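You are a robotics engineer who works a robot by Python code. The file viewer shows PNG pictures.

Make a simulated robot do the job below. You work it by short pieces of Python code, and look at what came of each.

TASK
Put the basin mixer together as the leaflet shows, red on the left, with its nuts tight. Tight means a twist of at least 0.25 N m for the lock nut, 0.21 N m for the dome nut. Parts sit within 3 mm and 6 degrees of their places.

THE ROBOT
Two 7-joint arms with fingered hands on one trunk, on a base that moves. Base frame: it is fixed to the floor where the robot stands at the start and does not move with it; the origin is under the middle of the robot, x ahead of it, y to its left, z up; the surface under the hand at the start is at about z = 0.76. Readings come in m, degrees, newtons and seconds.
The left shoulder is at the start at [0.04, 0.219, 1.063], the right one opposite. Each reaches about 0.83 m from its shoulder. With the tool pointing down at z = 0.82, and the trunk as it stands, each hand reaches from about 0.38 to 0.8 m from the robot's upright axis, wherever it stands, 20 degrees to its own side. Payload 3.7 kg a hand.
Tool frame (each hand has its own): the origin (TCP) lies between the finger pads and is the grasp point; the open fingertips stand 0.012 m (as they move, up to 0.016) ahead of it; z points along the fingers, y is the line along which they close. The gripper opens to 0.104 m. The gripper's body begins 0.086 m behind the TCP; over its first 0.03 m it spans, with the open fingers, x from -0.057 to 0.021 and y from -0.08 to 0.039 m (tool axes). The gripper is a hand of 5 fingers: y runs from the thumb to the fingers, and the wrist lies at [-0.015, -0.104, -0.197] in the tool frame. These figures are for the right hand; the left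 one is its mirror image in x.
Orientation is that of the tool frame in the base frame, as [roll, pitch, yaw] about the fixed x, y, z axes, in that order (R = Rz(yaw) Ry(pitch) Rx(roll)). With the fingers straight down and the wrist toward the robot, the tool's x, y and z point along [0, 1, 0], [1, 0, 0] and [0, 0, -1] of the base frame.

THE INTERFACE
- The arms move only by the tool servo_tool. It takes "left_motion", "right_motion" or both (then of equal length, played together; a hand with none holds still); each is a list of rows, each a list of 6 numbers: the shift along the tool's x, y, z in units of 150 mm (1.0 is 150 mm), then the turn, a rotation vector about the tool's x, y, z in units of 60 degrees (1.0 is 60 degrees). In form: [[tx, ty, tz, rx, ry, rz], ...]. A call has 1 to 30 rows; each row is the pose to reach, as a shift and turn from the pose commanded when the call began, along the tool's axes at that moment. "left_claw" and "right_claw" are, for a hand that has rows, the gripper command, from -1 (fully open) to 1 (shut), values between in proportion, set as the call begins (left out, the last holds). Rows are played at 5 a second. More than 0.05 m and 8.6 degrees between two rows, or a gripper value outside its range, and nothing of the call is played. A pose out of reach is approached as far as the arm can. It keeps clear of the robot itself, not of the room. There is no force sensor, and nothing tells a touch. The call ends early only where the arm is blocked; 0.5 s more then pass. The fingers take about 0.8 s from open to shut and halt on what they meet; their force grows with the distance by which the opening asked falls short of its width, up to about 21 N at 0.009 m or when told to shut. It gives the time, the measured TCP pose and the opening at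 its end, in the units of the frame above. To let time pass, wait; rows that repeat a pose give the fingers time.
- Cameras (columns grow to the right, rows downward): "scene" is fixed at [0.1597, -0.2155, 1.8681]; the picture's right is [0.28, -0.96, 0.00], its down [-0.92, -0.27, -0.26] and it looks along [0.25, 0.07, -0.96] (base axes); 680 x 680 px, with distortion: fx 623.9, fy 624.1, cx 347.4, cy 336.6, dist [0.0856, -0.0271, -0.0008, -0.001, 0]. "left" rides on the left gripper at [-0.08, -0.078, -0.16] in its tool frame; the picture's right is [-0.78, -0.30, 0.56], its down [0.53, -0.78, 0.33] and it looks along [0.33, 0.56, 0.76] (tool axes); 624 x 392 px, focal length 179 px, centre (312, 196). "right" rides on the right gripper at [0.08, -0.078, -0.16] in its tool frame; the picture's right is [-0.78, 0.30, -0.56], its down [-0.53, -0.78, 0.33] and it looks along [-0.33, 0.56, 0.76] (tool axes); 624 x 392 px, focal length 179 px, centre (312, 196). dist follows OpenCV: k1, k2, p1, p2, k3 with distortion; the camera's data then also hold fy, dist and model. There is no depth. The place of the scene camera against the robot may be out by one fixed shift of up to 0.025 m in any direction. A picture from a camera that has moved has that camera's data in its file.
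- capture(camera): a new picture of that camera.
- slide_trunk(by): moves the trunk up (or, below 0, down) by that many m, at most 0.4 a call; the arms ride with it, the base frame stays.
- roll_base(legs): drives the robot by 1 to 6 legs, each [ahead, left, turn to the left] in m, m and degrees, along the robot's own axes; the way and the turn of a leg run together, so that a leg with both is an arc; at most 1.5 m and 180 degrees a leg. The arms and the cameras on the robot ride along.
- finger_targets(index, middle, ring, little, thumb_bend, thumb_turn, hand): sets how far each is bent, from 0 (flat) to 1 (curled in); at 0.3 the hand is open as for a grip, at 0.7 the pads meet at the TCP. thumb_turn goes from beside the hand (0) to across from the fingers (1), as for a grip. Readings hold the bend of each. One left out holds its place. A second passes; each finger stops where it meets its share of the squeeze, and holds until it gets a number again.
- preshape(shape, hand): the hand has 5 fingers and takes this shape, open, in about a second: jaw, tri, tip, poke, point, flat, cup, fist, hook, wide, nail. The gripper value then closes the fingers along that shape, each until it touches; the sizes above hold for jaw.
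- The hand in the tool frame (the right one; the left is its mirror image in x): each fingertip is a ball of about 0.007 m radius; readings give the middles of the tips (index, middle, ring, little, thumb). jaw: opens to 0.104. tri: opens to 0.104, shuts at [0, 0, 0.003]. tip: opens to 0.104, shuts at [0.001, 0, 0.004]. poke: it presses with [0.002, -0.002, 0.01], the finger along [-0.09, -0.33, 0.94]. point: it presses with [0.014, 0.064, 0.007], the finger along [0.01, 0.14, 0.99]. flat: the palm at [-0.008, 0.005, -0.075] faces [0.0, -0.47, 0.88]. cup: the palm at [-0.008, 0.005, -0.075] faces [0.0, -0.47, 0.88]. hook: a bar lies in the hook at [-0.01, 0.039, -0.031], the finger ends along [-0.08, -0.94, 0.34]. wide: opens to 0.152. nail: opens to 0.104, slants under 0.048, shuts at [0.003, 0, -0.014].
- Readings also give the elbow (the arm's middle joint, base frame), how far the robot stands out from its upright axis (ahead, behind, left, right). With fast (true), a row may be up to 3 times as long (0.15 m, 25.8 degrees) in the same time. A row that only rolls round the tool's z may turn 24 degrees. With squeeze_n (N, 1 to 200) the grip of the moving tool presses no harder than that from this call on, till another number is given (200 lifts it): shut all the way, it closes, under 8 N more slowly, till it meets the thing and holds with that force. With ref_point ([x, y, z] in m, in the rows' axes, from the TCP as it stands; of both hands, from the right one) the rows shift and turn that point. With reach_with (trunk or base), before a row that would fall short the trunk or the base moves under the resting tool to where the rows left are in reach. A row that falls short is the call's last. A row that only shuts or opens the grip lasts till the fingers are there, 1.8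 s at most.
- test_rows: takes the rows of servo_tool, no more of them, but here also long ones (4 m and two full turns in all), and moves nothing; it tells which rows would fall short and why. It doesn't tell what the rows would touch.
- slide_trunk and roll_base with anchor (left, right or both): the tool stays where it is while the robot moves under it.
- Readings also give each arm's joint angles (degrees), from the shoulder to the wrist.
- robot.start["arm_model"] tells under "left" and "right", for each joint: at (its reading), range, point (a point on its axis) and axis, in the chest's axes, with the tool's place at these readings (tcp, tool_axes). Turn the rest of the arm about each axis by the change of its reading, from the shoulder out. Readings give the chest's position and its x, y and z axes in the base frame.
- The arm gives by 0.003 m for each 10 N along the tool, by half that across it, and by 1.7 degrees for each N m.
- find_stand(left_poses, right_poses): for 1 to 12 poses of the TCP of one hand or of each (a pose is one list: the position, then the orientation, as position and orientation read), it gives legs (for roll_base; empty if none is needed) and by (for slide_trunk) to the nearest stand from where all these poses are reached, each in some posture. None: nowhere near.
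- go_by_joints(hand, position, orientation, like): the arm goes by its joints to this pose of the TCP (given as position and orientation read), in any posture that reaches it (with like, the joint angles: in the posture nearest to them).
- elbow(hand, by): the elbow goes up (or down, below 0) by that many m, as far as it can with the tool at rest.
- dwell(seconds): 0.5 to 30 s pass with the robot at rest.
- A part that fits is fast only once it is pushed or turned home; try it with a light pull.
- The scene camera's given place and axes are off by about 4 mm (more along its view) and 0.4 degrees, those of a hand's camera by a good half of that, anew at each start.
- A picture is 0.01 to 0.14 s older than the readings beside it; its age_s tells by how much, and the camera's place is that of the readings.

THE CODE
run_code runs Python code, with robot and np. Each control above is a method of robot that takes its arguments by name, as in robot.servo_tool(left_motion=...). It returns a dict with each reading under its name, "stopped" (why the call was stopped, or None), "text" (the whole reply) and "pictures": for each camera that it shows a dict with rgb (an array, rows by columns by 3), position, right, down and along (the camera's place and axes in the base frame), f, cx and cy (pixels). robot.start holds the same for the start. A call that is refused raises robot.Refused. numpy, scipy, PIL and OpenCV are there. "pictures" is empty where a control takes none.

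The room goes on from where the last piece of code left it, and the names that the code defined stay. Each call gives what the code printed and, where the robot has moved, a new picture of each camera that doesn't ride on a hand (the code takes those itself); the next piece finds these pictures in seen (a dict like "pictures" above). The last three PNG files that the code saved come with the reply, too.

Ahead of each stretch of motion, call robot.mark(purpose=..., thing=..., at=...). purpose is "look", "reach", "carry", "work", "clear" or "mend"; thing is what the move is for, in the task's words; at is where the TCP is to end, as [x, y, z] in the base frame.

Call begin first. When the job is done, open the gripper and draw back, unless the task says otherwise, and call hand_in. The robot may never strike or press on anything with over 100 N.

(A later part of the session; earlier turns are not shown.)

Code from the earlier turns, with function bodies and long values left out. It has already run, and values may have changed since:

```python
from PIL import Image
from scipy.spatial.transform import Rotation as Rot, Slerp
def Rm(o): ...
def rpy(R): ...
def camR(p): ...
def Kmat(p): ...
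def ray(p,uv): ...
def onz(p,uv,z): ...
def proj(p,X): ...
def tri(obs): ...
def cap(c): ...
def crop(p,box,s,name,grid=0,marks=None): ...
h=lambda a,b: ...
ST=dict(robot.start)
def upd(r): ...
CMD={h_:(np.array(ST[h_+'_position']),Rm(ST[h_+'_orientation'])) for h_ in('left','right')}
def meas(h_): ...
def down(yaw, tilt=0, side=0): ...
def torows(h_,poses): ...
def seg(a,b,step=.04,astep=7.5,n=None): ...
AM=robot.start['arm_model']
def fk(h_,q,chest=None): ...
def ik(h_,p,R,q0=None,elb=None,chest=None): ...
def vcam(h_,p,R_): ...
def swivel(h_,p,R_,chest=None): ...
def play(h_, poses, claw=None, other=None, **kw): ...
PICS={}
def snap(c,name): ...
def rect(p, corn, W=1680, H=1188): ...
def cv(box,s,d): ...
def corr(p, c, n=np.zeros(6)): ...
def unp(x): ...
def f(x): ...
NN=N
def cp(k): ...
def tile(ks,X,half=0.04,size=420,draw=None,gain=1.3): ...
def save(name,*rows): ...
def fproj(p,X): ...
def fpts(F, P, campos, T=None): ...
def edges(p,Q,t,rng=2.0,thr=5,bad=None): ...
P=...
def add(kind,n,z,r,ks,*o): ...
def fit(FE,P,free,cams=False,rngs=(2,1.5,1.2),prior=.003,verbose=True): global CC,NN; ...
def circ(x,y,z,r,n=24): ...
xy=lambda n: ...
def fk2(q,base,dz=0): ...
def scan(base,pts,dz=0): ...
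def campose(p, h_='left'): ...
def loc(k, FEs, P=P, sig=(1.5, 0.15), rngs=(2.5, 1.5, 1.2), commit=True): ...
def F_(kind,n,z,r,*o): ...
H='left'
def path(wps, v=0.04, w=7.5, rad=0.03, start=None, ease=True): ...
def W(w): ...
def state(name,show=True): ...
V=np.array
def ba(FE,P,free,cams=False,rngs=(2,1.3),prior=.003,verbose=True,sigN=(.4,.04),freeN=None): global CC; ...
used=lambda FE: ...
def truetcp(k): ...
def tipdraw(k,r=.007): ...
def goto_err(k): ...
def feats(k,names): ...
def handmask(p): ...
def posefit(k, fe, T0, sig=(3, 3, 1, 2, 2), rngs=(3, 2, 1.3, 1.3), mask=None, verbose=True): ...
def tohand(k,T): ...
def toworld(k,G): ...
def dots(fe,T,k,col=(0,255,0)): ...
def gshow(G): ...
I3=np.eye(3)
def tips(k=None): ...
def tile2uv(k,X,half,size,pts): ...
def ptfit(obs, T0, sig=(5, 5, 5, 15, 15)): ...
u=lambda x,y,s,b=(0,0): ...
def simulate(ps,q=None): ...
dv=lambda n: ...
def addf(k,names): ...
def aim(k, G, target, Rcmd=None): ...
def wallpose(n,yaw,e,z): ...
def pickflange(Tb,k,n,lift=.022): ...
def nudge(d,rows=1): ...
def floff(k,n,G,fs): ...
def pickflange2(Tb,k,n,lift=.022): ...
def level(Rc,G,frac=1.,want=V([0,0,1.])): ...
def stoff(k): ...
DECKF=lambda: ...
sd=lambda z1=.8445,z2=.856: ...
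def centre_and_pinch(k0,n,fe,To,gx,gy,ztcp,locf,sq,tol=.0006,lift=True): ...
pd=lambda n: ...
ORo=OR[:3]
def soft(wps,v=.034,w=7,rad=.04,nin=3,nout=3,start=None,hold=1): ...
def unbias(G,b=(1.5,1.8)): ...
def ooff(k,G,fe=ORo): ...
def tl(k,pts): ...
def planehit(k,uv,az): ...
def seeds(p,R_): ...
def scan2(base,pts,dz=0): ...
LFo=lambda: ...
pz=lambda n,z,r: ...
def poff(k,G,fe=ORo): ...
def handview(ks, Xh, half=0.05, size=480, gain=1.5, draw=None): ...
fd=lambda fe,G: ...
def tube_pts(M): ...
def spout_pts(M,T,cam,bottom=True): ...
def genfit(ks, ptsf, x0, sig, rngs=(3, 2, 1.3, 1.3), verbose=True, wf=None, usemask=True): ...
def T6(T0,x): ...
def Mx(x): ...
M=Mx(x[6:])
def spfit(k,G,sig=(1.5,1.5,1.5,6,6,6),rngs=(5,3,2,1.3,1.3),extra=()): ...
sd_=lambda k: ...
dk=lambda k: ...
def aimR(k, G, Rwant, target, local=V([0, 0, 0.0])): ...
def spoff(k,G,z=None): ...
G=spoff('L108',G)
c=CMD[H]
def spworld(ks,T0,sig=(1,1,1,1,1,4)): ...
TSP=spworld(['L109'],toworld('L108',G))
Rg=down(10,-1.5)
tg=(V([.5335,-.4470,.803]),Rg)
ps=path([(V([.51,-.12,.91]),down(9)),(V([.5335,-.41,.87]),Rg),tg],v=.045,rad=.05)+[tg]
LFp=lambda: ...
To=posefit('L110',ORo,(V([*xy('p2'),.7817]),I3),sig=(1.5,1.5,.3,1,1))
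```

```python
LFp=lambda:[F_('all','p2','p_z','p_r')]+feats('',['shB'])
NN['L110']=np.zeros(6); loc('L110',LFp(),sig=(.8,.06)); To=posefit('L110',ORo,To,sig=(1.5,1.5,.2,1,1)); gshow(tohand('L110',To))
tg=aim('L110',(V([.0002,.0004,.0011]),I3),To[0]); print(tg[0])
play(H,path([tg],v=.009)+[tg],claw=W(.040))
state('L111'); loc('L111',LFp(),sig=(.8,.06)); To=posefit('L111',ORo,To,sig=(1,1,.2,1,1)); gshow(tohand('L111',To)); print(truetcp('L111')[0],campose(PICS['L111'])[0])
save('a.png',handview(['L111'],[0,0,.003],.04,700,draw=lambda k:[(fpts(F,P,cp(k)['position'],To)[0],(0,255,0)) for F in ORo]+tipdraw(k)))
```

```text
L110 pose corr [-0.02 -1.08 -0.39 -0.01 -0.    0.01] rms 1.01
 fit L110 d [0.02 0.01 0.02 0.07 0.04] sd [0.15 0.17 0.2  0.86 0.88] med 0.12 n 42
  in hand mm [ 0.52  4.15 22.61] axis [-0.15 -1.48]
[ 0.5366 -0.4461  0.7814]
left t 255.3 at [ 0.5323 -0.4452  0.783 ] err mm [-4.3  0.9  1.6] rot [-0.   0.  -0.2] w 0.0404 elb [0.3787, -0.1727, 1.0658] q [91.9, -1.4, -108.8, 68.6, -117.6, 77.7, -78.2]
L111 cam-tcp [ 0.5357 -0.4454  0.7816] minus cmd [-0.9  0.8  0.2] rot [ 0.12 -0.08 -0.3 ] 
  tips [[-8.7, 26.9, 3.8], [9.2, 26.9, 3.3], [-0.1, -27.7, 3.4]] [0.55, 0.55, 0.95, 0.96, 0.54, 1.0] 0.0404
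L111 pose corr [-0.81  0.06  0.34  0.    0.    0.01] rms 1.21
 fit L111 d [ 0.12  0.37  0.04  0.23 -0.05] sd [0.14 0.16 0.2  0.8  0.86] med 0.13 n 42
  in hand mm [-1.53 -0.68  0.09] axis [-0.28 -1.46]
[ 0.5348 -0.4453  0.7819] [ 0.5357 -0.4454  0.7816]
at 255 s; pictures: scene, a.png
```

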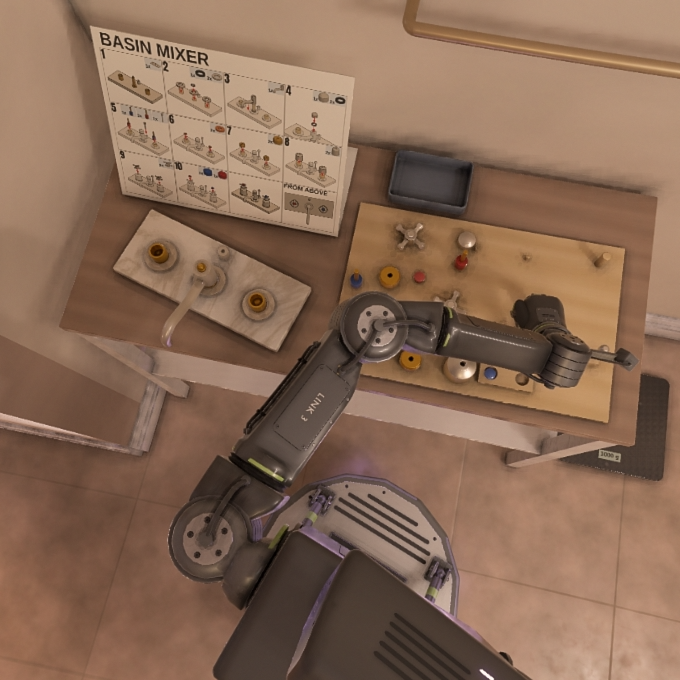

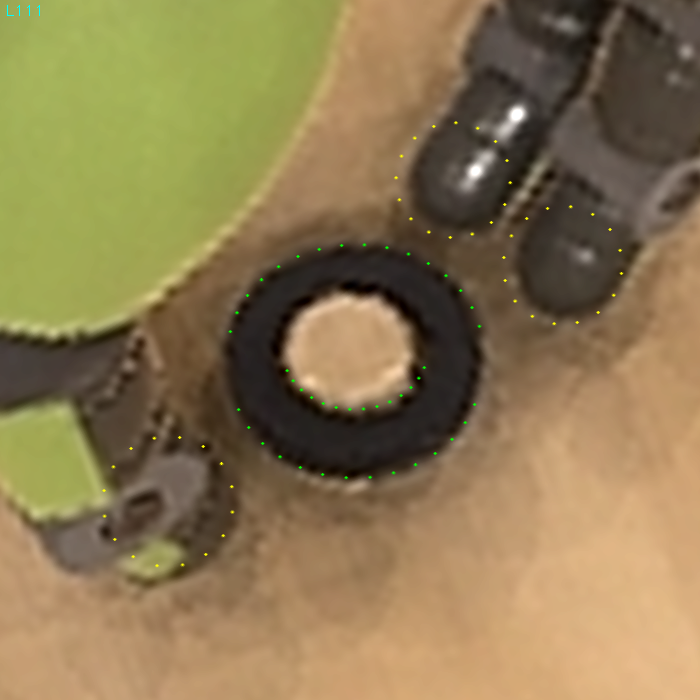

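```python
nudge([-.0009,-.0021,.0010])
state('L112',False); loc('L112',LFp(),sig=(.8,.06)); To=posefit('L112',ORo,To,sig=(1,1,.2,1,1)); G=tohand('L112',To); gshow(G)
if abs(G[0][0])<.0011 and -.0003<G[0][2]<.002:
    play(H,[CMD[H]],claw=1,squeeze_n=3)
    robot.mark(purpose='carry',thing='O-ring',at=[0.4662,0.1440,0.850])
    c=CMD[H]; play(H,[(c[0]+[0,0,z],c[1]) for z in (.002,.005,.010,.017,.025,.030)])
    state('L113'); T=posefit('L113',ORo,toworld('L113',G),sig=(1.5,1.5,.7,4,4)); G=tohand('L113',T); gshow(G)
    save('a.png',handview(['L112','L113'],[0,0,.003],.04,600,draw=fd(ORo,G)))
```

```text
left t 255.9 at [ 0.5348 -0.4474  0.7833] err mm [-0.9  0.8  0.9] rot [ 0.2 -0.2 -0.3] w 0.0404 elb [0.3761, -0.1673, 1.0592] q [91.2, -1.5, -107.2, 68.4, -118.6, 78.8, -78.8]
L112 pose corr [-0.81  0.17  0.26  0.    0.01  0.01] rms 1.12
 fit L112 d [-0.14 -0.1   0.01  0.03  0.18] sd [0.15 0.16 0.2  0.8  0.86] med 0.1 n 43
  in hand mm [0.83 0.48 1.91] axis [-0.37 -1.31]
left t 257.4 at [ 0.5348 -0.4474  0.7835] err mm [-0.9  0.8  1.1] rot [ 0.1  0.1 -0.2] w 0.0206 elb [0.3754, -0.1696, 1.0623] q [91.2, -1.5, -107.2, 68.3, -118.6, 78.8, -78.8]
left t 258.9 at [ 0.5342 -0.4469  0.8143] err mm [-1.5  1.3  1.9] rot [ 0.  -0.2 -0.2] w 0.0199 elb [0.3742, -0.165, 1.0764] q [94.1, -0.8, -105.6, 69.6, -116.5, 80.8, -80.1]
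L113 cam-tcp [ 0.5342 -0.4469  0.8136] minus cmd [-1.5  1.3  1.2] rot [ 0.09 -0.13 -0.27] 
  tips [[-9.6, 14.7, 4.2], [7.8, 17.7, 5.0], [0.1, -22.4, 2.5]] [0.64, 0.62, 0.98, 1.0, 0.6, 1.0] 0.0199
 fit L113 d [-2.59  0.06 -0.16 -0.35 -1.84] sd [0.26 0.35 0.63 1.35 1.86] med 0.1 n 40
  in hand mm [ 1.33 -2.05  2.13] axis [ 0.29 -3.06]
at 259 s; pictures: scene, a.png
```

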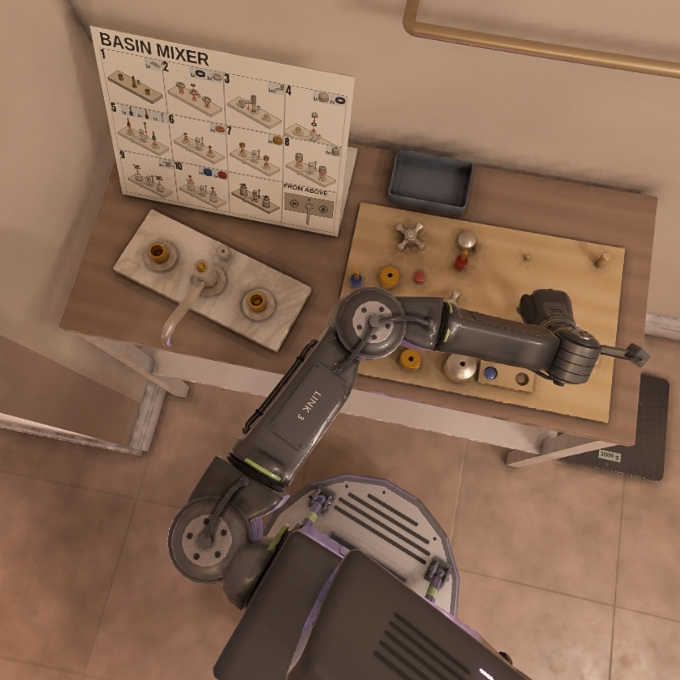

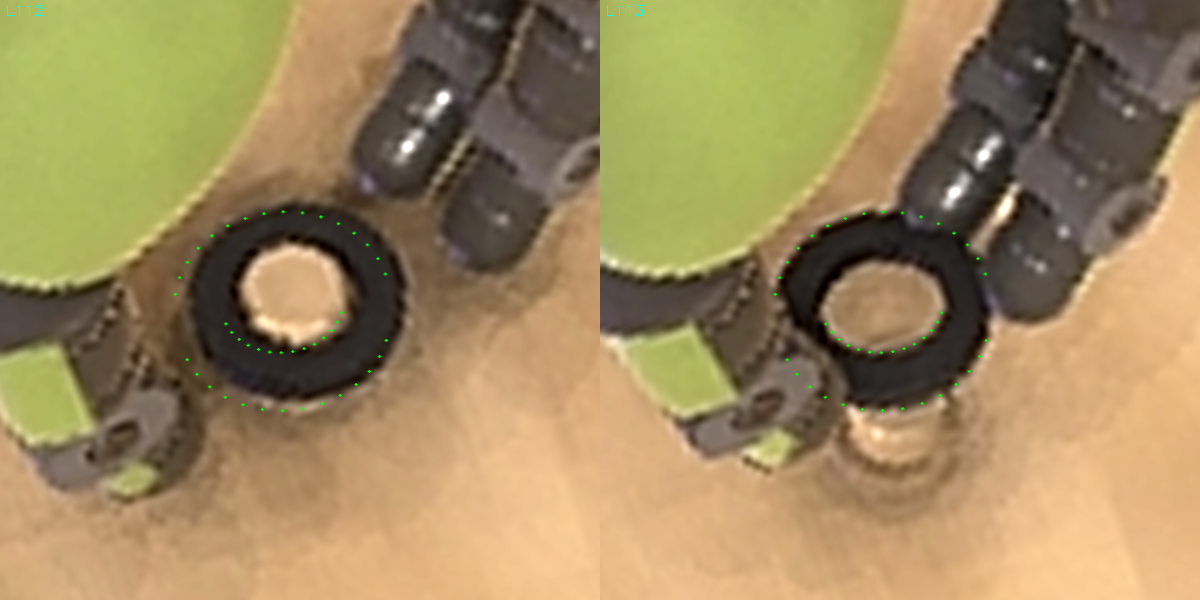

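```python
P['studx'],P['study']=0.4658,0.1434
Rc=level(down(25),G,.7); tg=(V([*xy('stud'),.871])-Rc@G[0]-V([-.0012,.0005,0]),Rc); c=CMD[H]
sl=Slerp([0,1],Rot.from_matrix([c[1],Rc]))
ps=soft([(V([.533,-.42,.885]),sl(.1).as_matrix()),(V([.51,-.12,.90]),sl(.55).as_matrix()),(tg[0]+[0.004,-.025,.018],Rc),tg],v=.033,w=4,rad=.05,nout=4)
simulate(ps); play(H,ps)
def ooff2(k,G,fe=ORo):
    state(k,False); loc(k,DECKF(),sig=(1.,.06))
    T=posefit(k,fe,toworld(k,G),sig=(1,1,.4,3,3)); G=tohand(k,T); gshow(G); o=T[0]-[*xy('stud'),.8446]; print('off',o*1000,np.degrees(T[1][:2,2])); return T,G,o
T,G,o=ooff2('L114',G)
stp=lambda k:[(pz('stud',.859,.004),(255,0,0)),(pz('stud',.8446,.0161),(255,0,0))]
save('a.png',np.hstack([handview(['L114'],[0,0,.01],.04,700,draw=lambda k:fd(ORo,G)(k)+stp(k)),handview(['L114'],[0,0,.01],.04,700)]))
```

```text
sim: rows 24 margin 20.7 elbow ymax 0.249 end q [ 113.  101. -107.  118. -120.   78. -122.] [0.117  0.2491 1.0393]
left t 264.5 at [0.4675 0.1437 0.8728] err mm [-2.   1.1 -0.3] rot [0.1 0.  0. ] w 0.0198 elb [0.1152, 0.2471, 1.0438] q [106.2, 100.9, -100.6, 118.2, -119.6, 77.2, -121.8]
L114 pose corr [-0.19 -0.36  0.05 -0.    0.   -0.  ] rms 0.51
 fit L114 d [ 0.08  0.07 -0.   -0.13 -0.04] sd [0.17 0.26 0.38 1.24 1.83] med 0.12 n 40
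  in hand mm [ 1.36 -1.95  2.13] axis [ 0.42 -3.05]
off [ 0.4203 -1.3406 26.2601] [-0.8253 -0.3033]
at 264 s; pictures: scene, a.png
```

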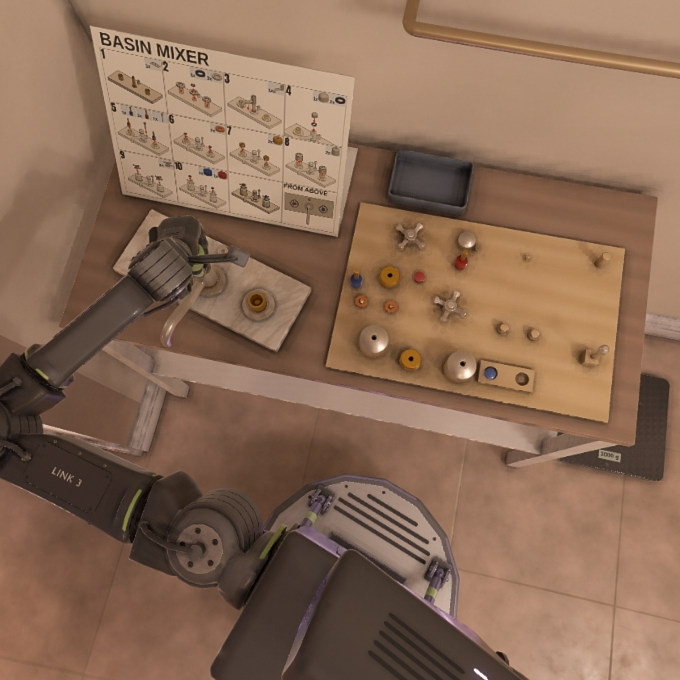

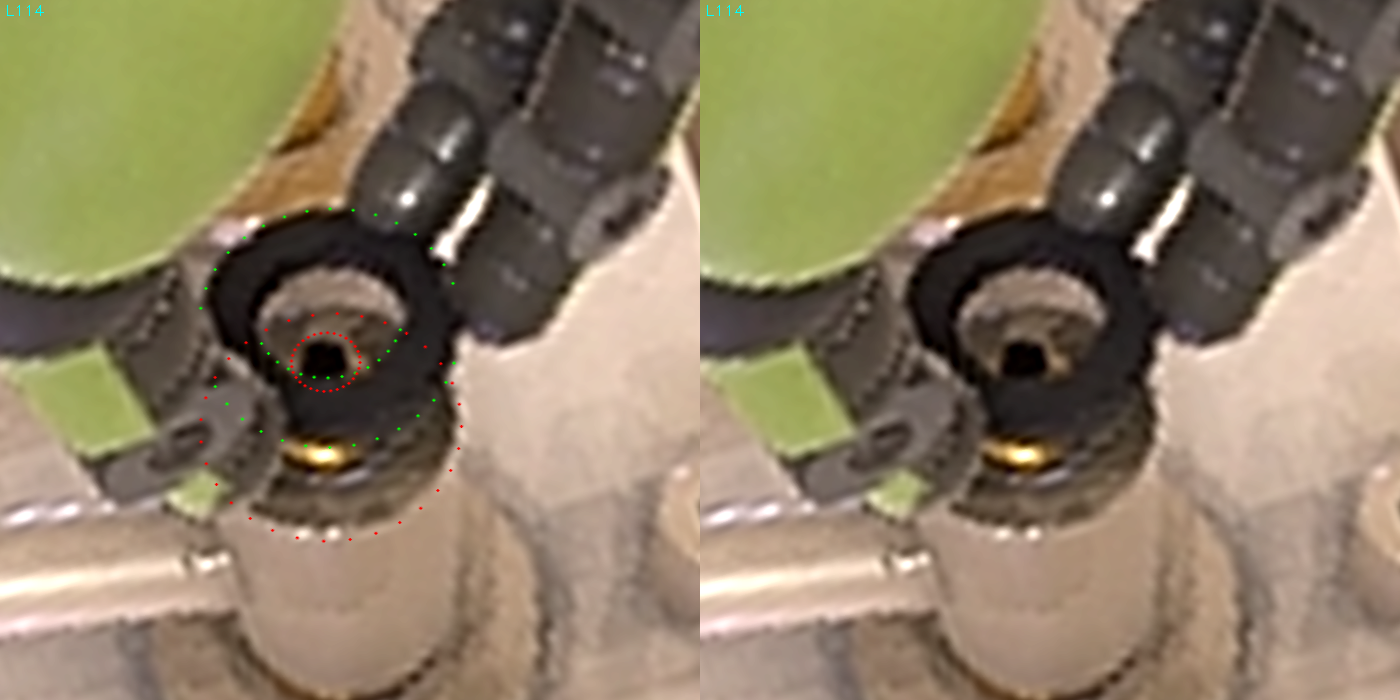

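```python
c=CMD[H]; d=V([.0002,.0019,0]); play(H,[(c[0]+d*f+[0,0,z],c[1]) for f,z in ((.7,-.003),(1,-.008),(1,-.013),(1,-.0165),(1,-.0165))])
T,G,o=ooff2('L115',G)
save('a.png',np.hstack([handview(['L115'],[0,0,.005],.04,700,draw=lambda k:fd(ORo,G)(k)+stp(k)),handview(['L115'],[0,0,.005],.04,700)]))
```

```text
left t 265.7 at [0.4674 0.1454 0.8578] err mm [-2.3  0.9  1.2] rot [0.1 0.  0. ] w 0.0198 elb [0.1115, 0.2514, 1.0452] q [104.4, 101.4, -102.2, 118.2, -121.3, 74.3, -120.7]
L115 pose corr [-0.47  0.49  0.67  0.    0.   -0.  ] rms 0.49
 fit L115 d [ 1.14  0.83  0.14  1.25 -1.74] sd [0.24 0.3  0.38 1.63 2.34] med 0.41 n 39
  in hand mm [ 1.63 -0.57  1.94] axis [ 0.02 -5.14]
off [0.6576 1.5407 9.4586] [-2.5397 -1.5851]
at 266 s; pictures: scene, a.png
```

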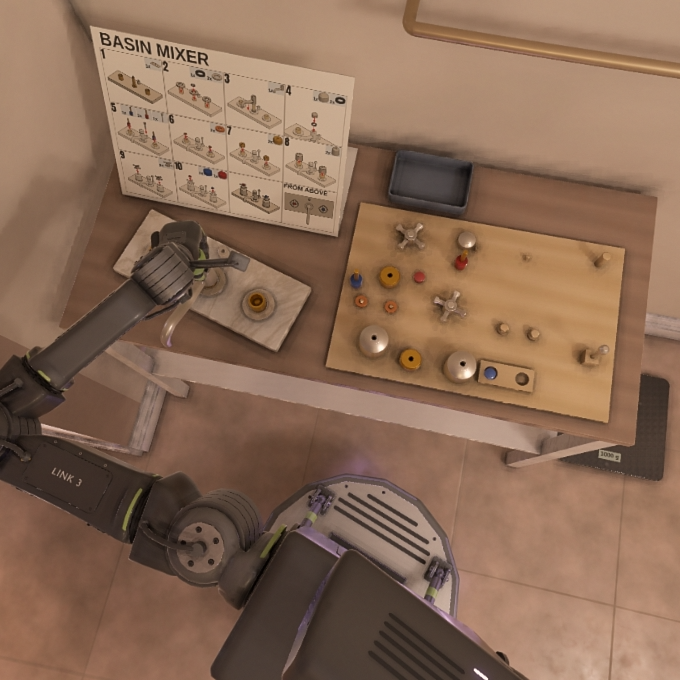

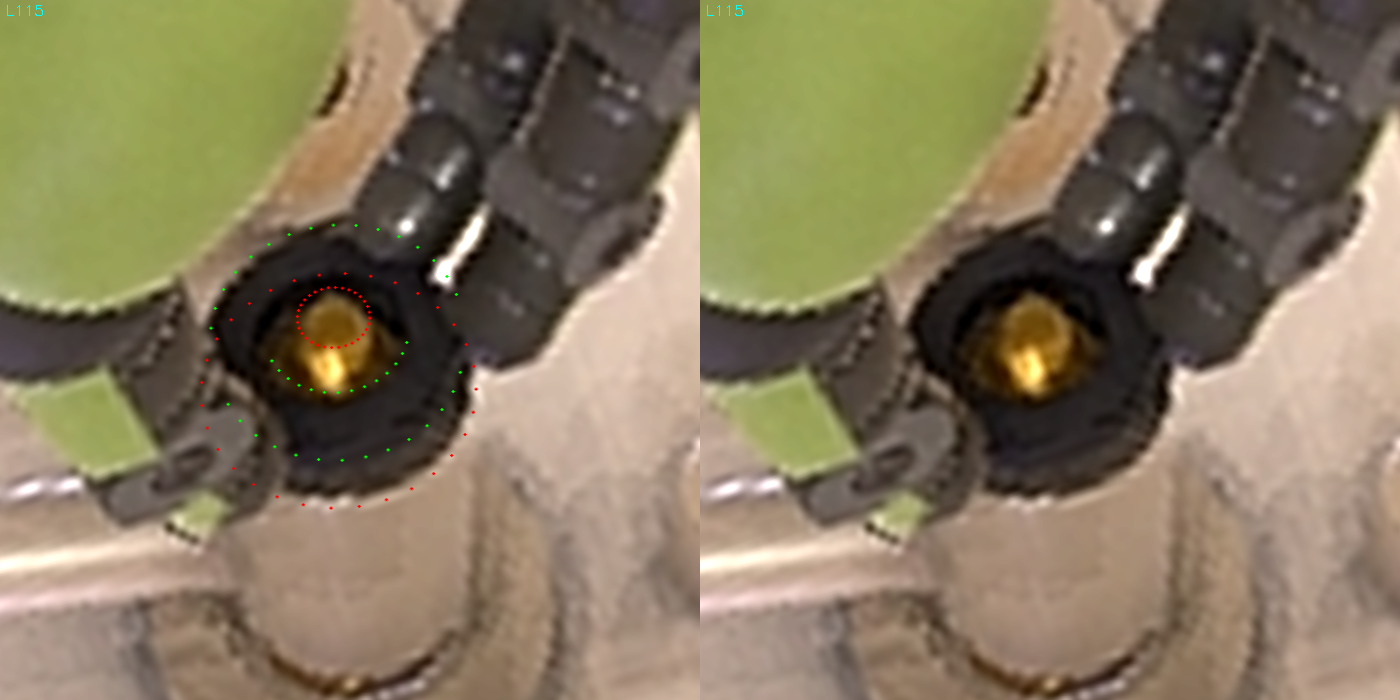

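```python
nudge([.0003,-.0002,-.003])
robot.mark(purpose='clear',thing='O-ring',at=[0.468,0.12,0.895])
play(H,[CMD[H]],claw=W(.042),squeeze_n=200)
c=CMD[H]; play(H,path([(c[0]+[0,0,.028],c[1]),(V([.472,.115,.895]),down(20))],v=.03,w=6))
state('L116'); loc('L116',DECKF(),sig=(1.,.06))
T=posefit('L116',ORo,(V([*xy('stud'),.8492]),I3),sig=(1.5,1.5,1,3,3)); print(T[0],np.degrees(T[1][:2,2])); TSP=spworld(['L116'],TSP)
save('a.png',np.hstack([tile(['L116'],T[0],half=.04,size=700,gain=1.6,draw=[(fpts(F,P,cp('L116')['position'],T)[0],(0,255,0)) for F in ORo]+stp(0)),tile(['L116'],T[0],half=.04,size=700,gain=1.6)]))
```

```text
left t 266.1 at [0.4676 0.1449 0.8555] err mm [-2.4  0.6  1.9] rot [ 0.1  0.  -0.1] w 0.0198 elb [0.1115, 0.2514, 1.0452] q [104.2, 101.4, -102.4, 118.2, -121.5, 74.0, -120.4]
left t 267.3 at [0.4669 0.1445 0.8543] err mm [-3.1  0.2  0.7] rot [ 0.2  0.  -0.2] w 0.0417 elb [0.1115, 0.2514, 1.0452] q [104.1, 101.4, -102.5, 118.2, -121.6, 73.9, -120.4]
left t 268.7 at [0.4703 0.1149 0.8959] err mm [-1.7 -0.1  0.9] rot [-0.1  0.1  0.3] w 0.0418 elb [0.1232, 0.2483, 1.046] q [110.6, 99.8, -101.3, 121.9, -119.1, 79.0, -122.6]
L116 cam-tcp [0.4712 0.1136 0.8945] minus cmd [-0.8 -1.4 -0.5] rot [0.07 0.   0.3 ] 
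  tips [[-9.2, 27.5, 4.3], [9.3, 28.2, 4.6], [-0.1, -28.0, 3.1]] [0.54, 0.53, 0.95, 0.96, 0.55, 1.0] 0.0418
L116 pose corr [-0.62 -0.16  0.95 -0.02  0.    0.01] rms 0.43
 fit L116 d [1.87 0.31 0.73 6.51 0.06] sd [0.32 0.56 0.88 2.28 2.48] med 0.66 n 37
[0.4677 0.1437 0.8499] [ 0.064  -6.4925]
 x [-0.24  0.42  0.77 -0.25 -0.51  0.08] 
 sd [0.25 0.44 0.71 0.38 0.4  0.3 ] med 0.31 n 130
  top [0.4661 0.145  0.8454] axis [-0.52  1.2 ] tube az 172.5
at 269 s; pictures: scene, a.png
```

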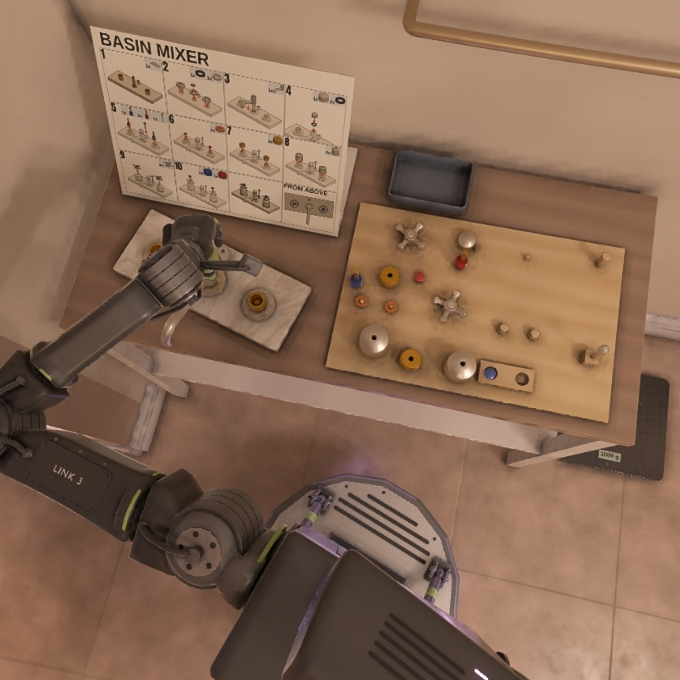

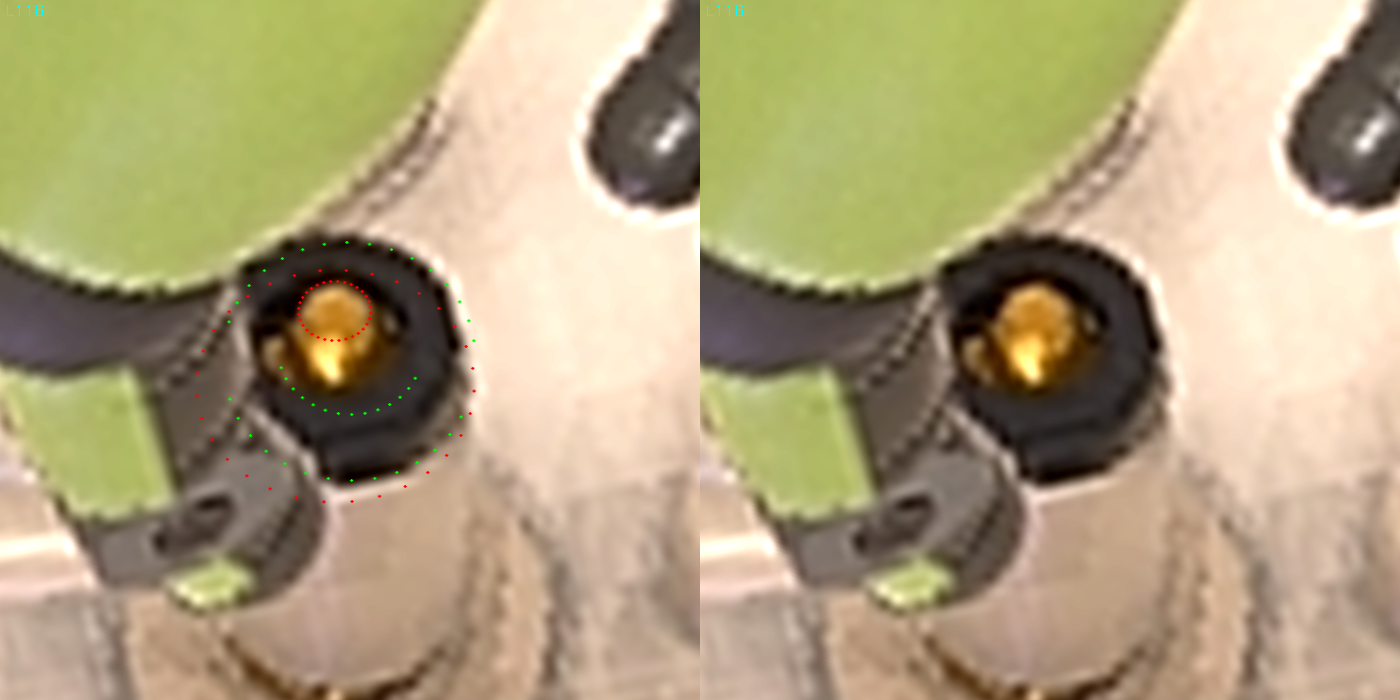

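```python
X=V([*xy('dome'),.778]); L=[]
for k,p in PICS.items():
    if p['cam']!='left': continue
    q=cp(k); uv=fproj(q,X[None])[0]; d=X-q['position']
    if 5<uv[0]<619 and 5<uv[1]<387 and d@V(q['along'])>0:
        hm=(uv[0]<330 and uv[1]>150)
        if not hm: L.append((k,round(np.linalg.norm(d),3),round(np.degrees(np.arcsin(-d[2]/np.linalg.norm(d))))))
print(L)
B=(-0.0151,-0.2694,-14.13)
def yawscan(pt,yaws,tilt=0,side=0,dz=0):
    c=V(ST['chest position'])+[0,0,dz]; rg=np.array(AM['left']['range']); s=''
    for y in yaws:
        q,e,el=ik('left',V(pt),down(y,tilt,side),[100,60,-105,100,-122,75,-100],None,c); m=np.minimum(q-rg[:,0],rg[:,1]-q); s+='%d:%s '%(y,'.' if e>1 else '%d(j%d)'%(m.min(),m.argmin()+1))
    print(s)
yawscan(X,range(-60,91,10)); yawscan(X,range(-60,91,10),dz=-.05); yawscan(X,range(-60,91,10),dz=.05)
```

```text
[('L0', np.float64(0.547), 57), ('L1', np.float64(0.5), 67), ('L2', np.float64(0.473), 52), ('L19', np.float64(0.413), 24), ('L20', np.float64(0.423), 26), ('L45a', np.float64(0.414), 25), ('L51', np.float64(0.426), 27), ('L52a', np.float64(0.413), 24), ('L52b', np.float64(0.412), 24), ('L54', np.float64(0.378), 30), ('L55', np.float64(0.361), 27), ('L56', np.float64(0.36), 26), ('L57', np.float64(0.369), 29), ('L58', np.float64(0.429), 20), ('L60', np.float64(0.408), 24), ('L61', np.float64(0.417), 27), ('L101', np.float64(0.35), 68), ('L102', np.float64(0.35), 68)]
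-60:. -50:. -40:. -30:18(j7) -20:35(j7) -10:45(j3) 0:42(j2) 10:39(j2) 20:35(j2) 30:31(j2) 40:25(j2) 50:17(j2) 60:. 70:. 80:. 90:. 
-60:. -50:. -40:. -30:17(j7) -20:33(j7) -10:46(j2) 0:43(j2) 10:40(j2) 20:36(j2) 30:32(j2) 40:27(j2) 50:20(j2) 60:. 70:. 80:. 90:. 
-60:. -50:. -40:. -30:17(j7) -20:36(j7) -10:43(j2) 0:40(j5) 10:37(j2) 20:33(j2) 30:28(j2) 40:22(j2) 50:. 60:. 70:. 80:. 90:.
at 269 s; pictures: none, as the robot has not moved
```

```python
save('a.png',tile(['L102','L55','L56','L54'],X,half=.035,size=400,gain=1.4),tile(['L19','L58','L1','S109'],X,half=.035,size=400,gain=1.4),tile(['L87','L89','L91','L96'],X,half=.06,size=400,gain=1.4))
lf=cp('L103'); save('b.png',np.array(Image.fromarray(PICS['L103']['rgb'][0:200,140:430]).resize((1450,1000),Image.BICUBIC)))
```

```text
at 269 s; pictures: a.png, b.png
```

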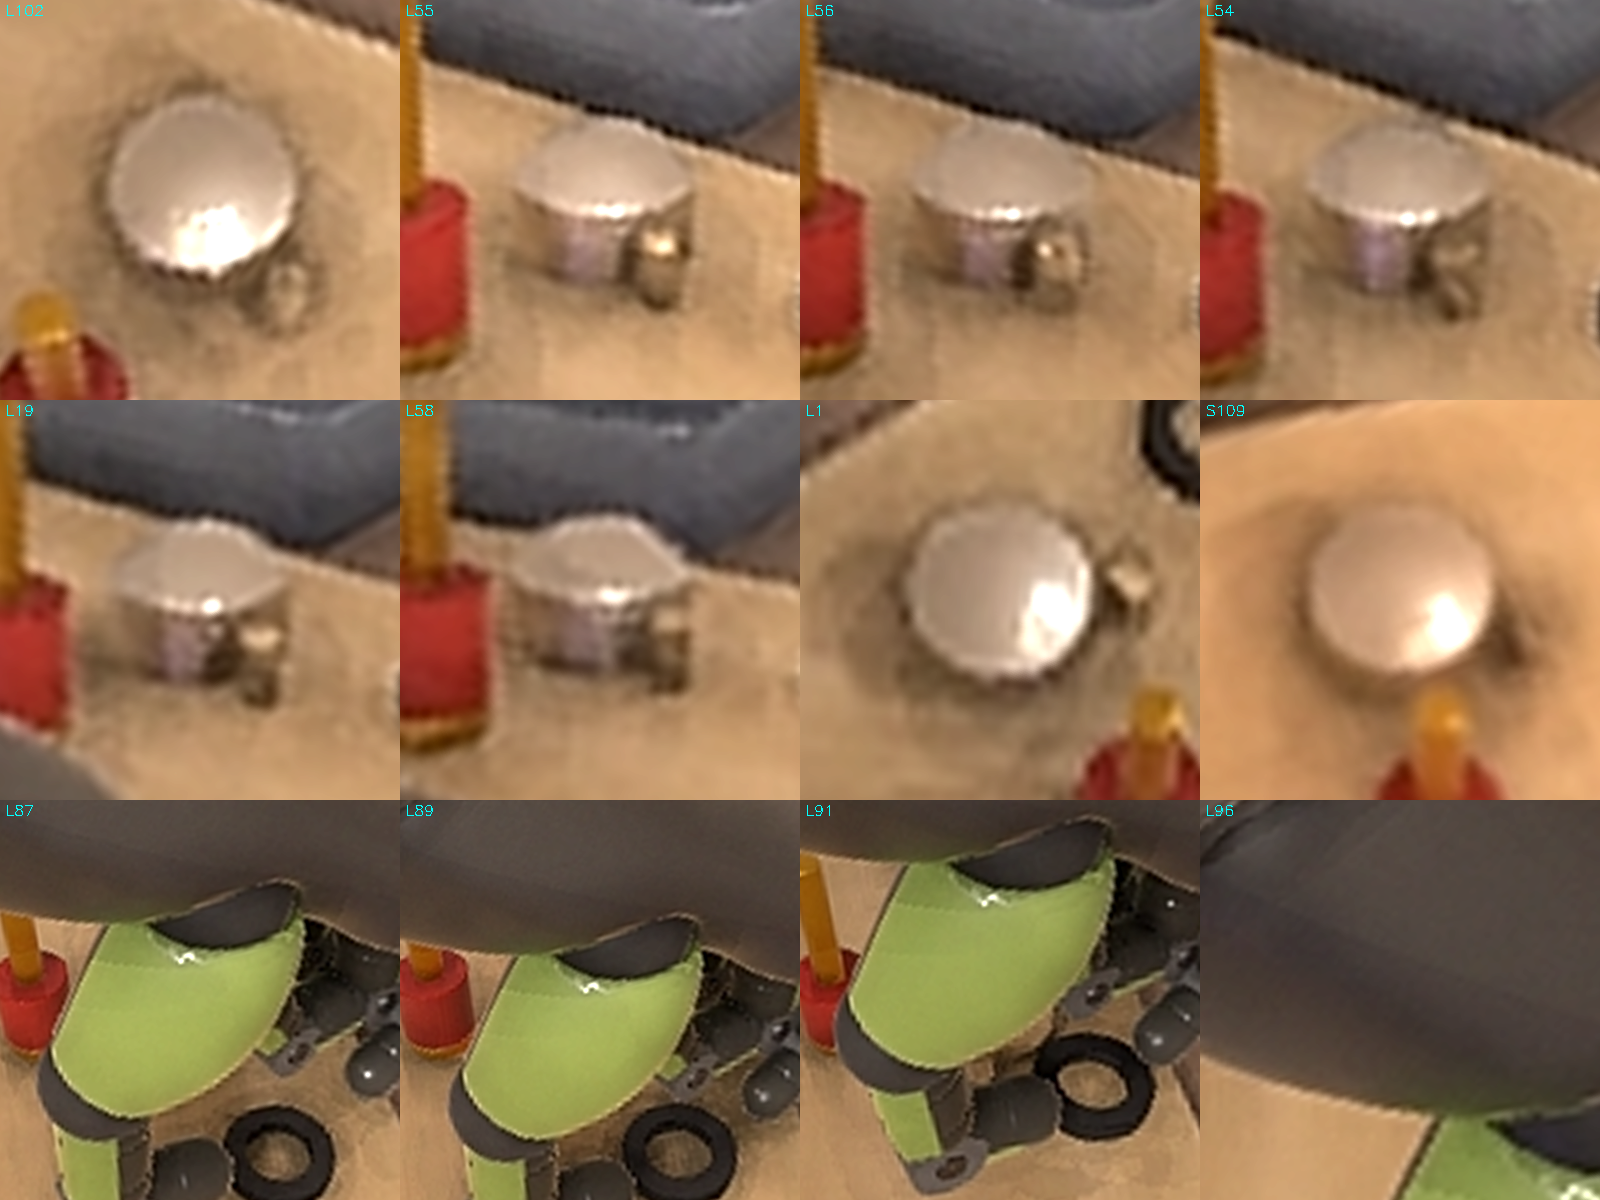

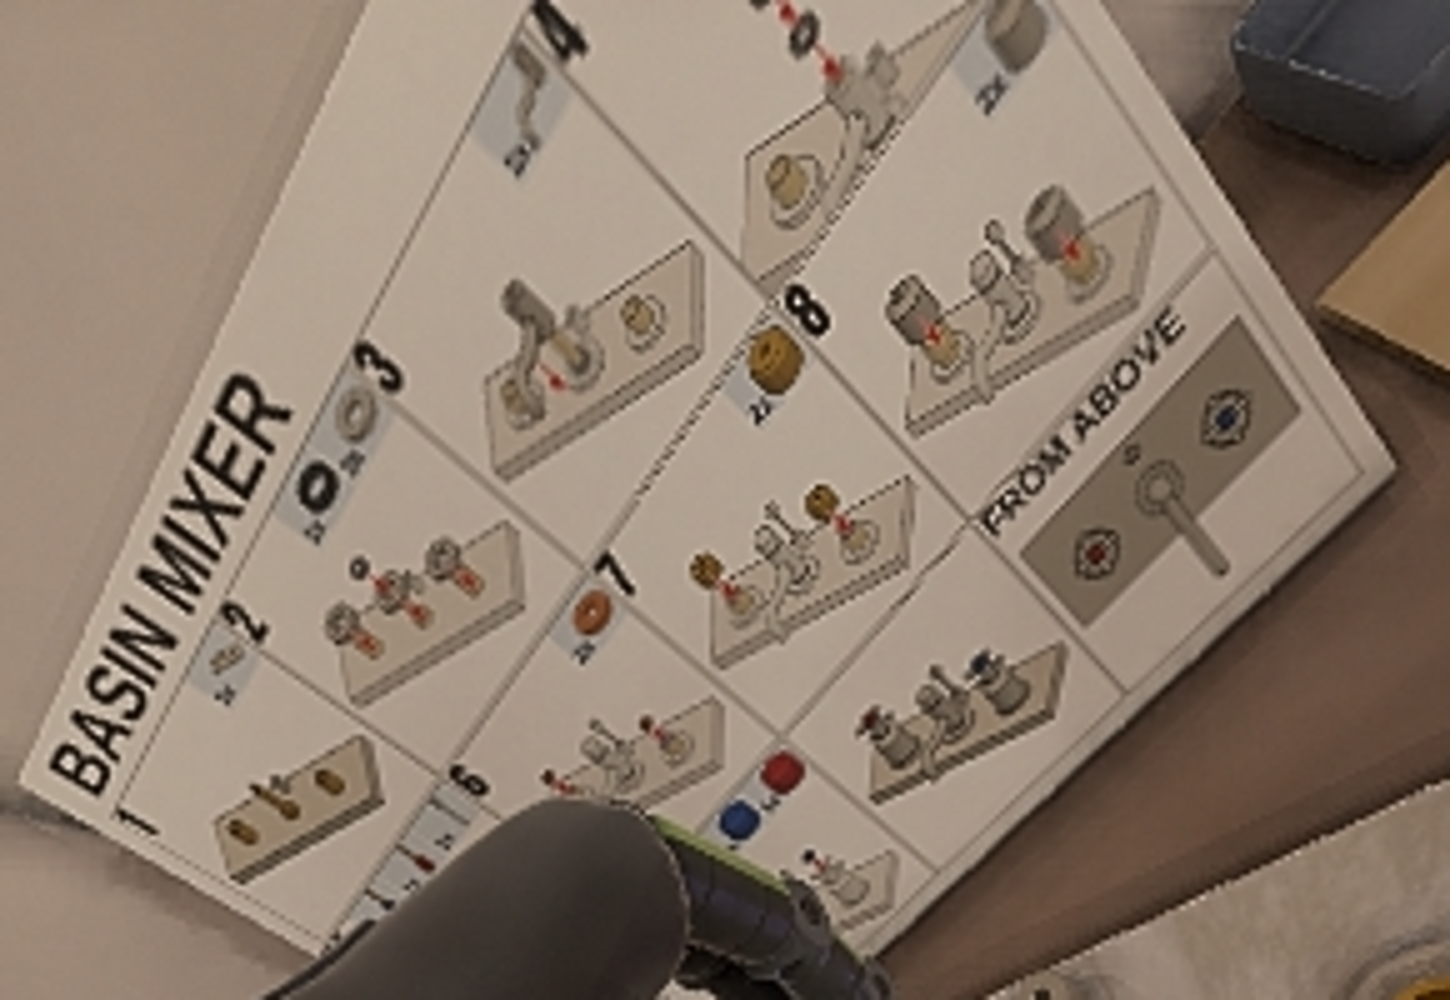

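```python
robot.mark(purpose='reach',thing='dome nut',at=[0.6762,-0.2902,0.781])
Rg=down(-35); tg=(V([.6775,-.2900,.848]),Rg)
ps=path([(V([.53,-.10,.91]),down(0)),(V([.66,-.275,.885]),down(-33)),tg],v=.045,rad=.05)+[tg]
simulate(ps); play(H,ps,claw=W(.046))
state('L117')
DM=[('all',0,0,0,.016),('near',0,0,-.014,.016)]
loc('L117',[F_('all','p2','p_z','p_r'),F_('all','p1','p_z','p_r')]+feats('',['shB','nutB']),sig=(1.,.06)); print(goto_err('L117')[0])
Td=posefit('L117',DM,(V([*xy('dome'),.7826]),I3),sig=(1.5,1.5,.5,.5,.5)); gshow(tohand('L117',Td)); print(Td[0])
save('a.png',handview(['L117'],[0,-.01,.04],.08,800,draw=lambda k:[(fpts(F,P,cp(k)['position'],Td)[0],(0,255,0)) for F in DM]+[(pz('cR',.795,.0105),(0,255,255)),(pz('cR',.833,.0039),(0,255,255))]),PICS['L117']['rgb'])
```

```text
sim: rows 14 margin 8.4 elbow ymax 0.248 end q [  91.   26.  -95.   60.  -97.   50. -164.] [ 0.3886 -0.0155  1.0631]
left t 272.4 at [ 0.6752 -0.2907  0.8462] err mm [-2.3 -0.7 -1.8] rot [-0.1 -0.2 -0. ] w 0.0463 elb [0.3898, -0.0101, 1.0748] q [92.4, 27.8, -98.6, 62.9, -95.9, 48.3, -161.5]
L117 cam-tcp [ 0.6752 -0.2914  0.8461] minus cmd [-2.3 -1.4 -1.9] rot [-0.11 -0.15 -0.04] 
  tips [[-9.0, 29.7, 4.0], [8.6, 29.9, 3.5], [0.2, -31.8, 3.1]] [0.52, 0.52, 0.95, 0.96, 0.53, 1.0] 0.0463
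L117 pose corr [ 1.33 -0.01  0.21 -0.   -0.    0.  ] rms 0.83
[-0.001  -0.0014 -0.0016]
 fit L117 d [ 0.48 -0.13  0.06 -0.02 -0.13] sd [0.27 0.17 0.48 0.48 0.47] med 0.15 n 43
  in hand mm [ 0.94 -0.73 63.69] axis [-0.07  0.07]
[ 0.6766 -0.2903  0.7827]
at 272 s; pictures: scene, a.png
```

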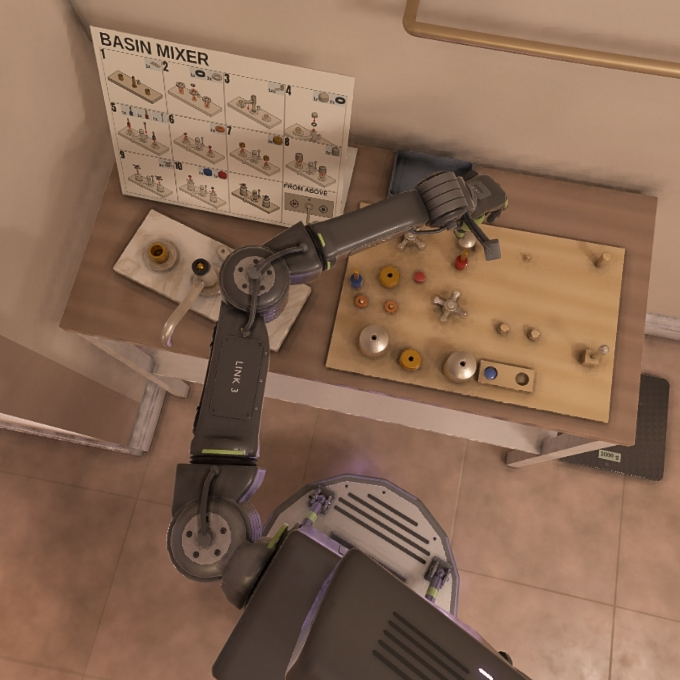

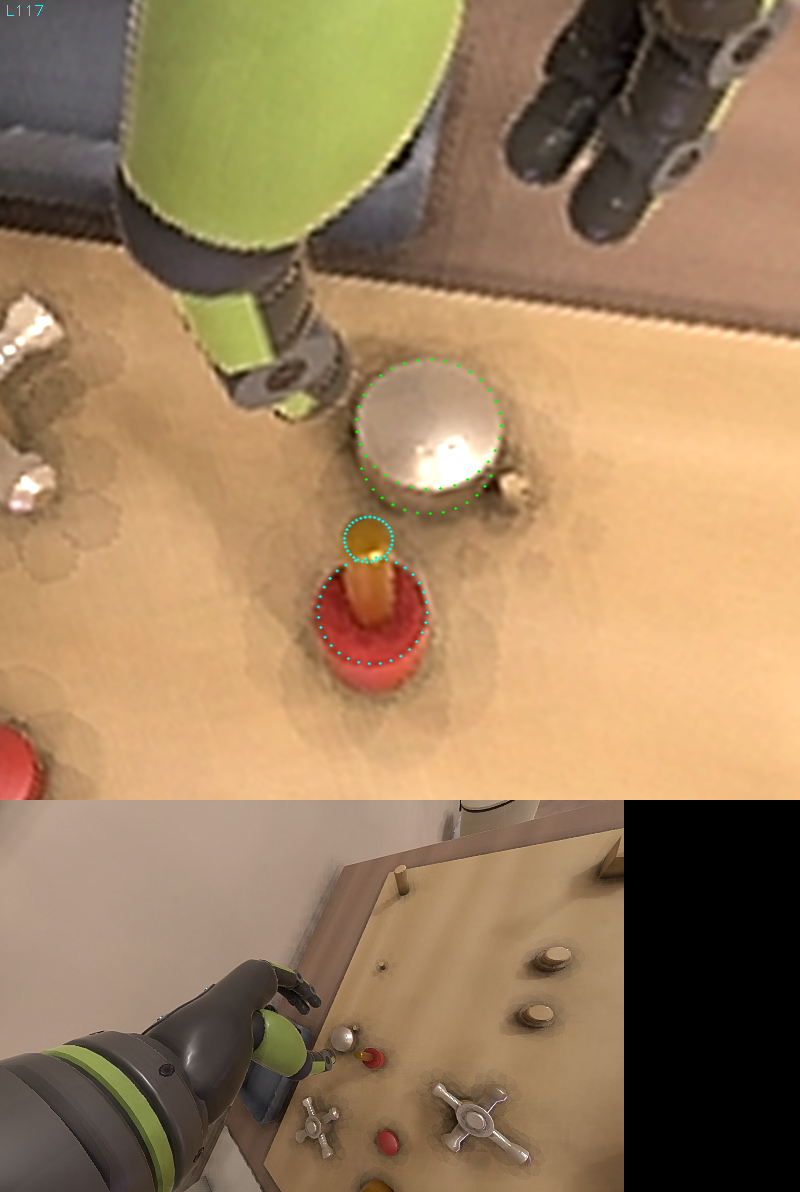

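```python
tg=aim('L117',(V([.0003,.0008,.020]),I3),Td[0]); play(H,path([tg],v=.014)+[tg])
LFd=lambda:[F_('all','p2','p_z','p_r'),F_('all','p1','p_z','p_r'),F_('all','cR',.833,.0039)]
state('L118'); loc('L118',LFd(),sig=(1.,.06)); Td=posefit('L118',DM,Td,sig=(1,1,.3,.5,.5)); gshow(tohand('L118',Td)); print(Td[0],truetcp('L118')[0])
dd=lambda k:[(fpts(F,P,cp(k)['position'],Td)[0],(0,255,0)) for F in DM]+[(pz('cR',.795,.0105),(0,255,255)),(pz('cR',.833,.0039),(0,255,255))]
snap('scene','S118')
save('a.png',np.hstack([handview(['L118'],[0,-.01,.0],.07,750,draw=dd),tile(['S118'],[.66,-.28,.81],half=.07,size=750)]))
```

```text
left t 274.0 at [ 0.6743 -0.2876  0.8045] err mm [-2.4  1.1  0.2] rot [-0.1 -0.  -0.1] w 0.0463 elb [0.3915, -0.0107, 1.0503] q [88.4, 27.6, -99.6, 62.3, -98.1, 44.3, -160.7]
L118 cam-tcp [ 0.6726 -0.2903  0.8044] minus cmd [-4.1 -1.6  0. ] rot [-0.13 -0.05 -0.04] 
  tips [[-9.0, 29.7, 4.0], [8.6, 29.9, 3.5], [0.2, -31.8, 3.1]] [0.52, 0.52, 0.95, 0.96, 0.53, 1.0] 0.0463
L118 pose corr [ 1.36  0.26 -0.67  0.01 -0.   -0.  ] rms 1.2
 fit L118 d [-1.66 -0.7  -0.11 -0.03  0.08] sd [0.23 0.15 0.29 0.47 0.46] med 0.1 n 37
  in hand mm [-0.29  1.36 21.15] axis [-0.06  0.05]
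[ 0.675  -0.2911  0.7825] [ 0.674  -0.29    0.8037]
at 274 s; pictures: scene, a.png
```

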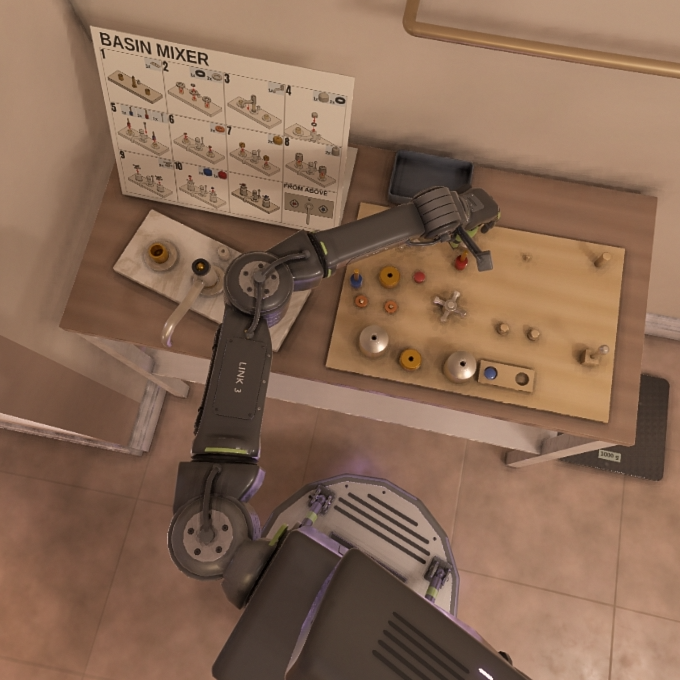

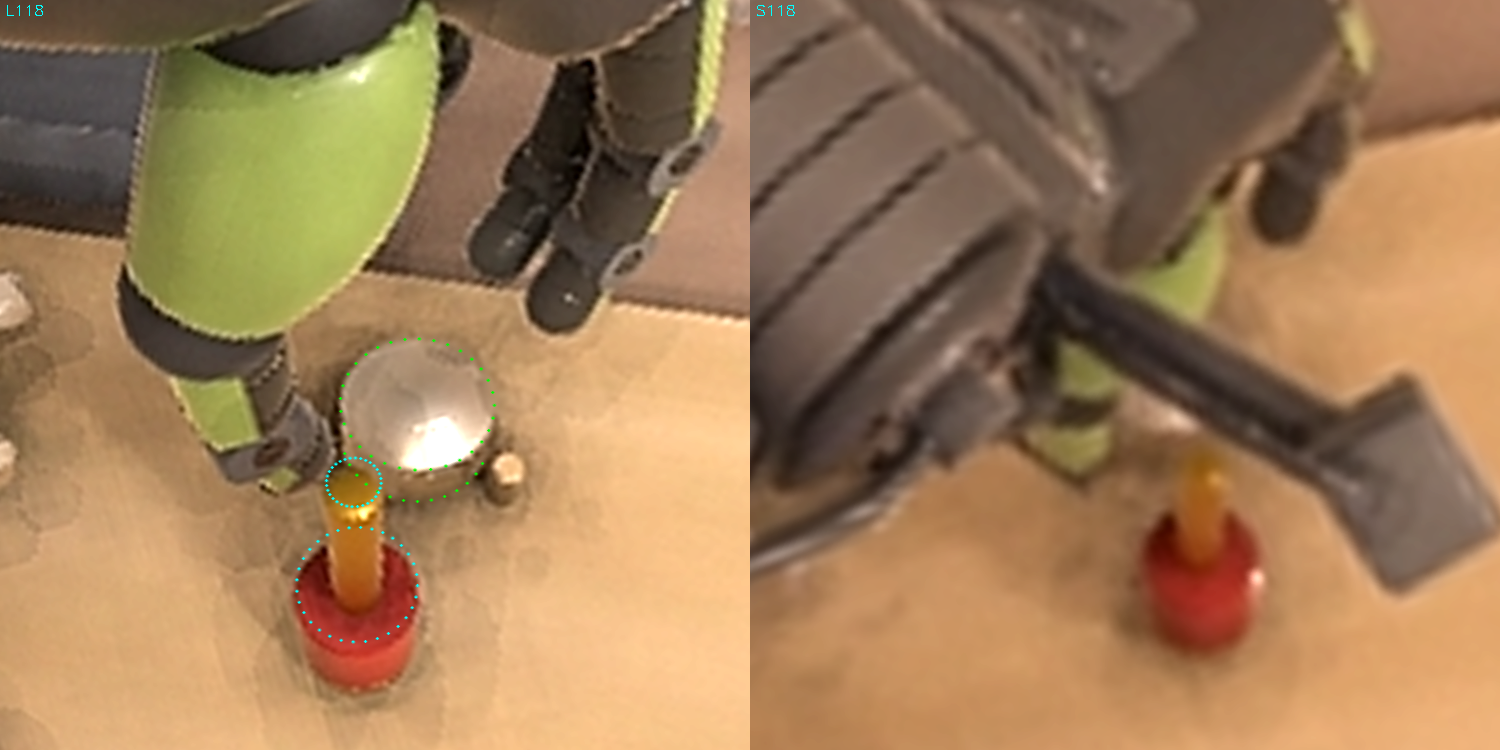

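```python
tg=aim('L118',(V([.0002,.0008,-.0015]),I3),Td[0]); play(H,path([tg],v=.009)+[tg])
state('L119'); loc('L119',LFd()[:2],sig=(1.,.06)); Td=posefit('L119',DM,Td,sig=(1.5,1.5,.2,.5,.5)); gshow(tohand('L119',Td)); print(Td[0],truetcp('L119')[0])
save('a.png',handview(['L119'],[0,-.01,.0],.06,750,draw=lambda k:dd(k)+tipdraw(k)))
```

```text
left t 275.3 at [ 0.6745 -0.2881  0.7834] err mm [-2.4  1.4  1.7] rot [-0.1 -0.  -0.1] w 0.0463 elb [0.388, -0.0167, 1.0421] q [86.2, 26.8, -100.0, 60.7, -98.9, 42.2, -160.9]
L119 cam-tcp [ 0.6742 -0.2894  0.7832] minus cmd [-2.7  0.   1.5] rot [-0.09 -0.12 -0.1 ] 
  tips [[-9.0, 29.7, 4.0], [8.6, 29.9, 3.5], [0.2, -31.8, 3.1]] [0.52, 0.52, 0.95, 0.96, 0.53, 1.0] 0.0463
L119 pose corr [ 0.84  0.04 -0.04 -0.   -0.   -0.  ] rms 1.04
 fit L119 d [ 0.95  0.89  0.05 -0.02 -0.18] sd [0.19 0.13 0.2  0.46 0.44] med 0.15 n 39
  in hand mm [-0.14  1.13  0.57] axis [-0.08 -0.08]
[ 0.6759 -0.2902  0.7826] [ 0.6751 -0.2894  0.7832]
at 275 s; pictures: scene, a.png
```

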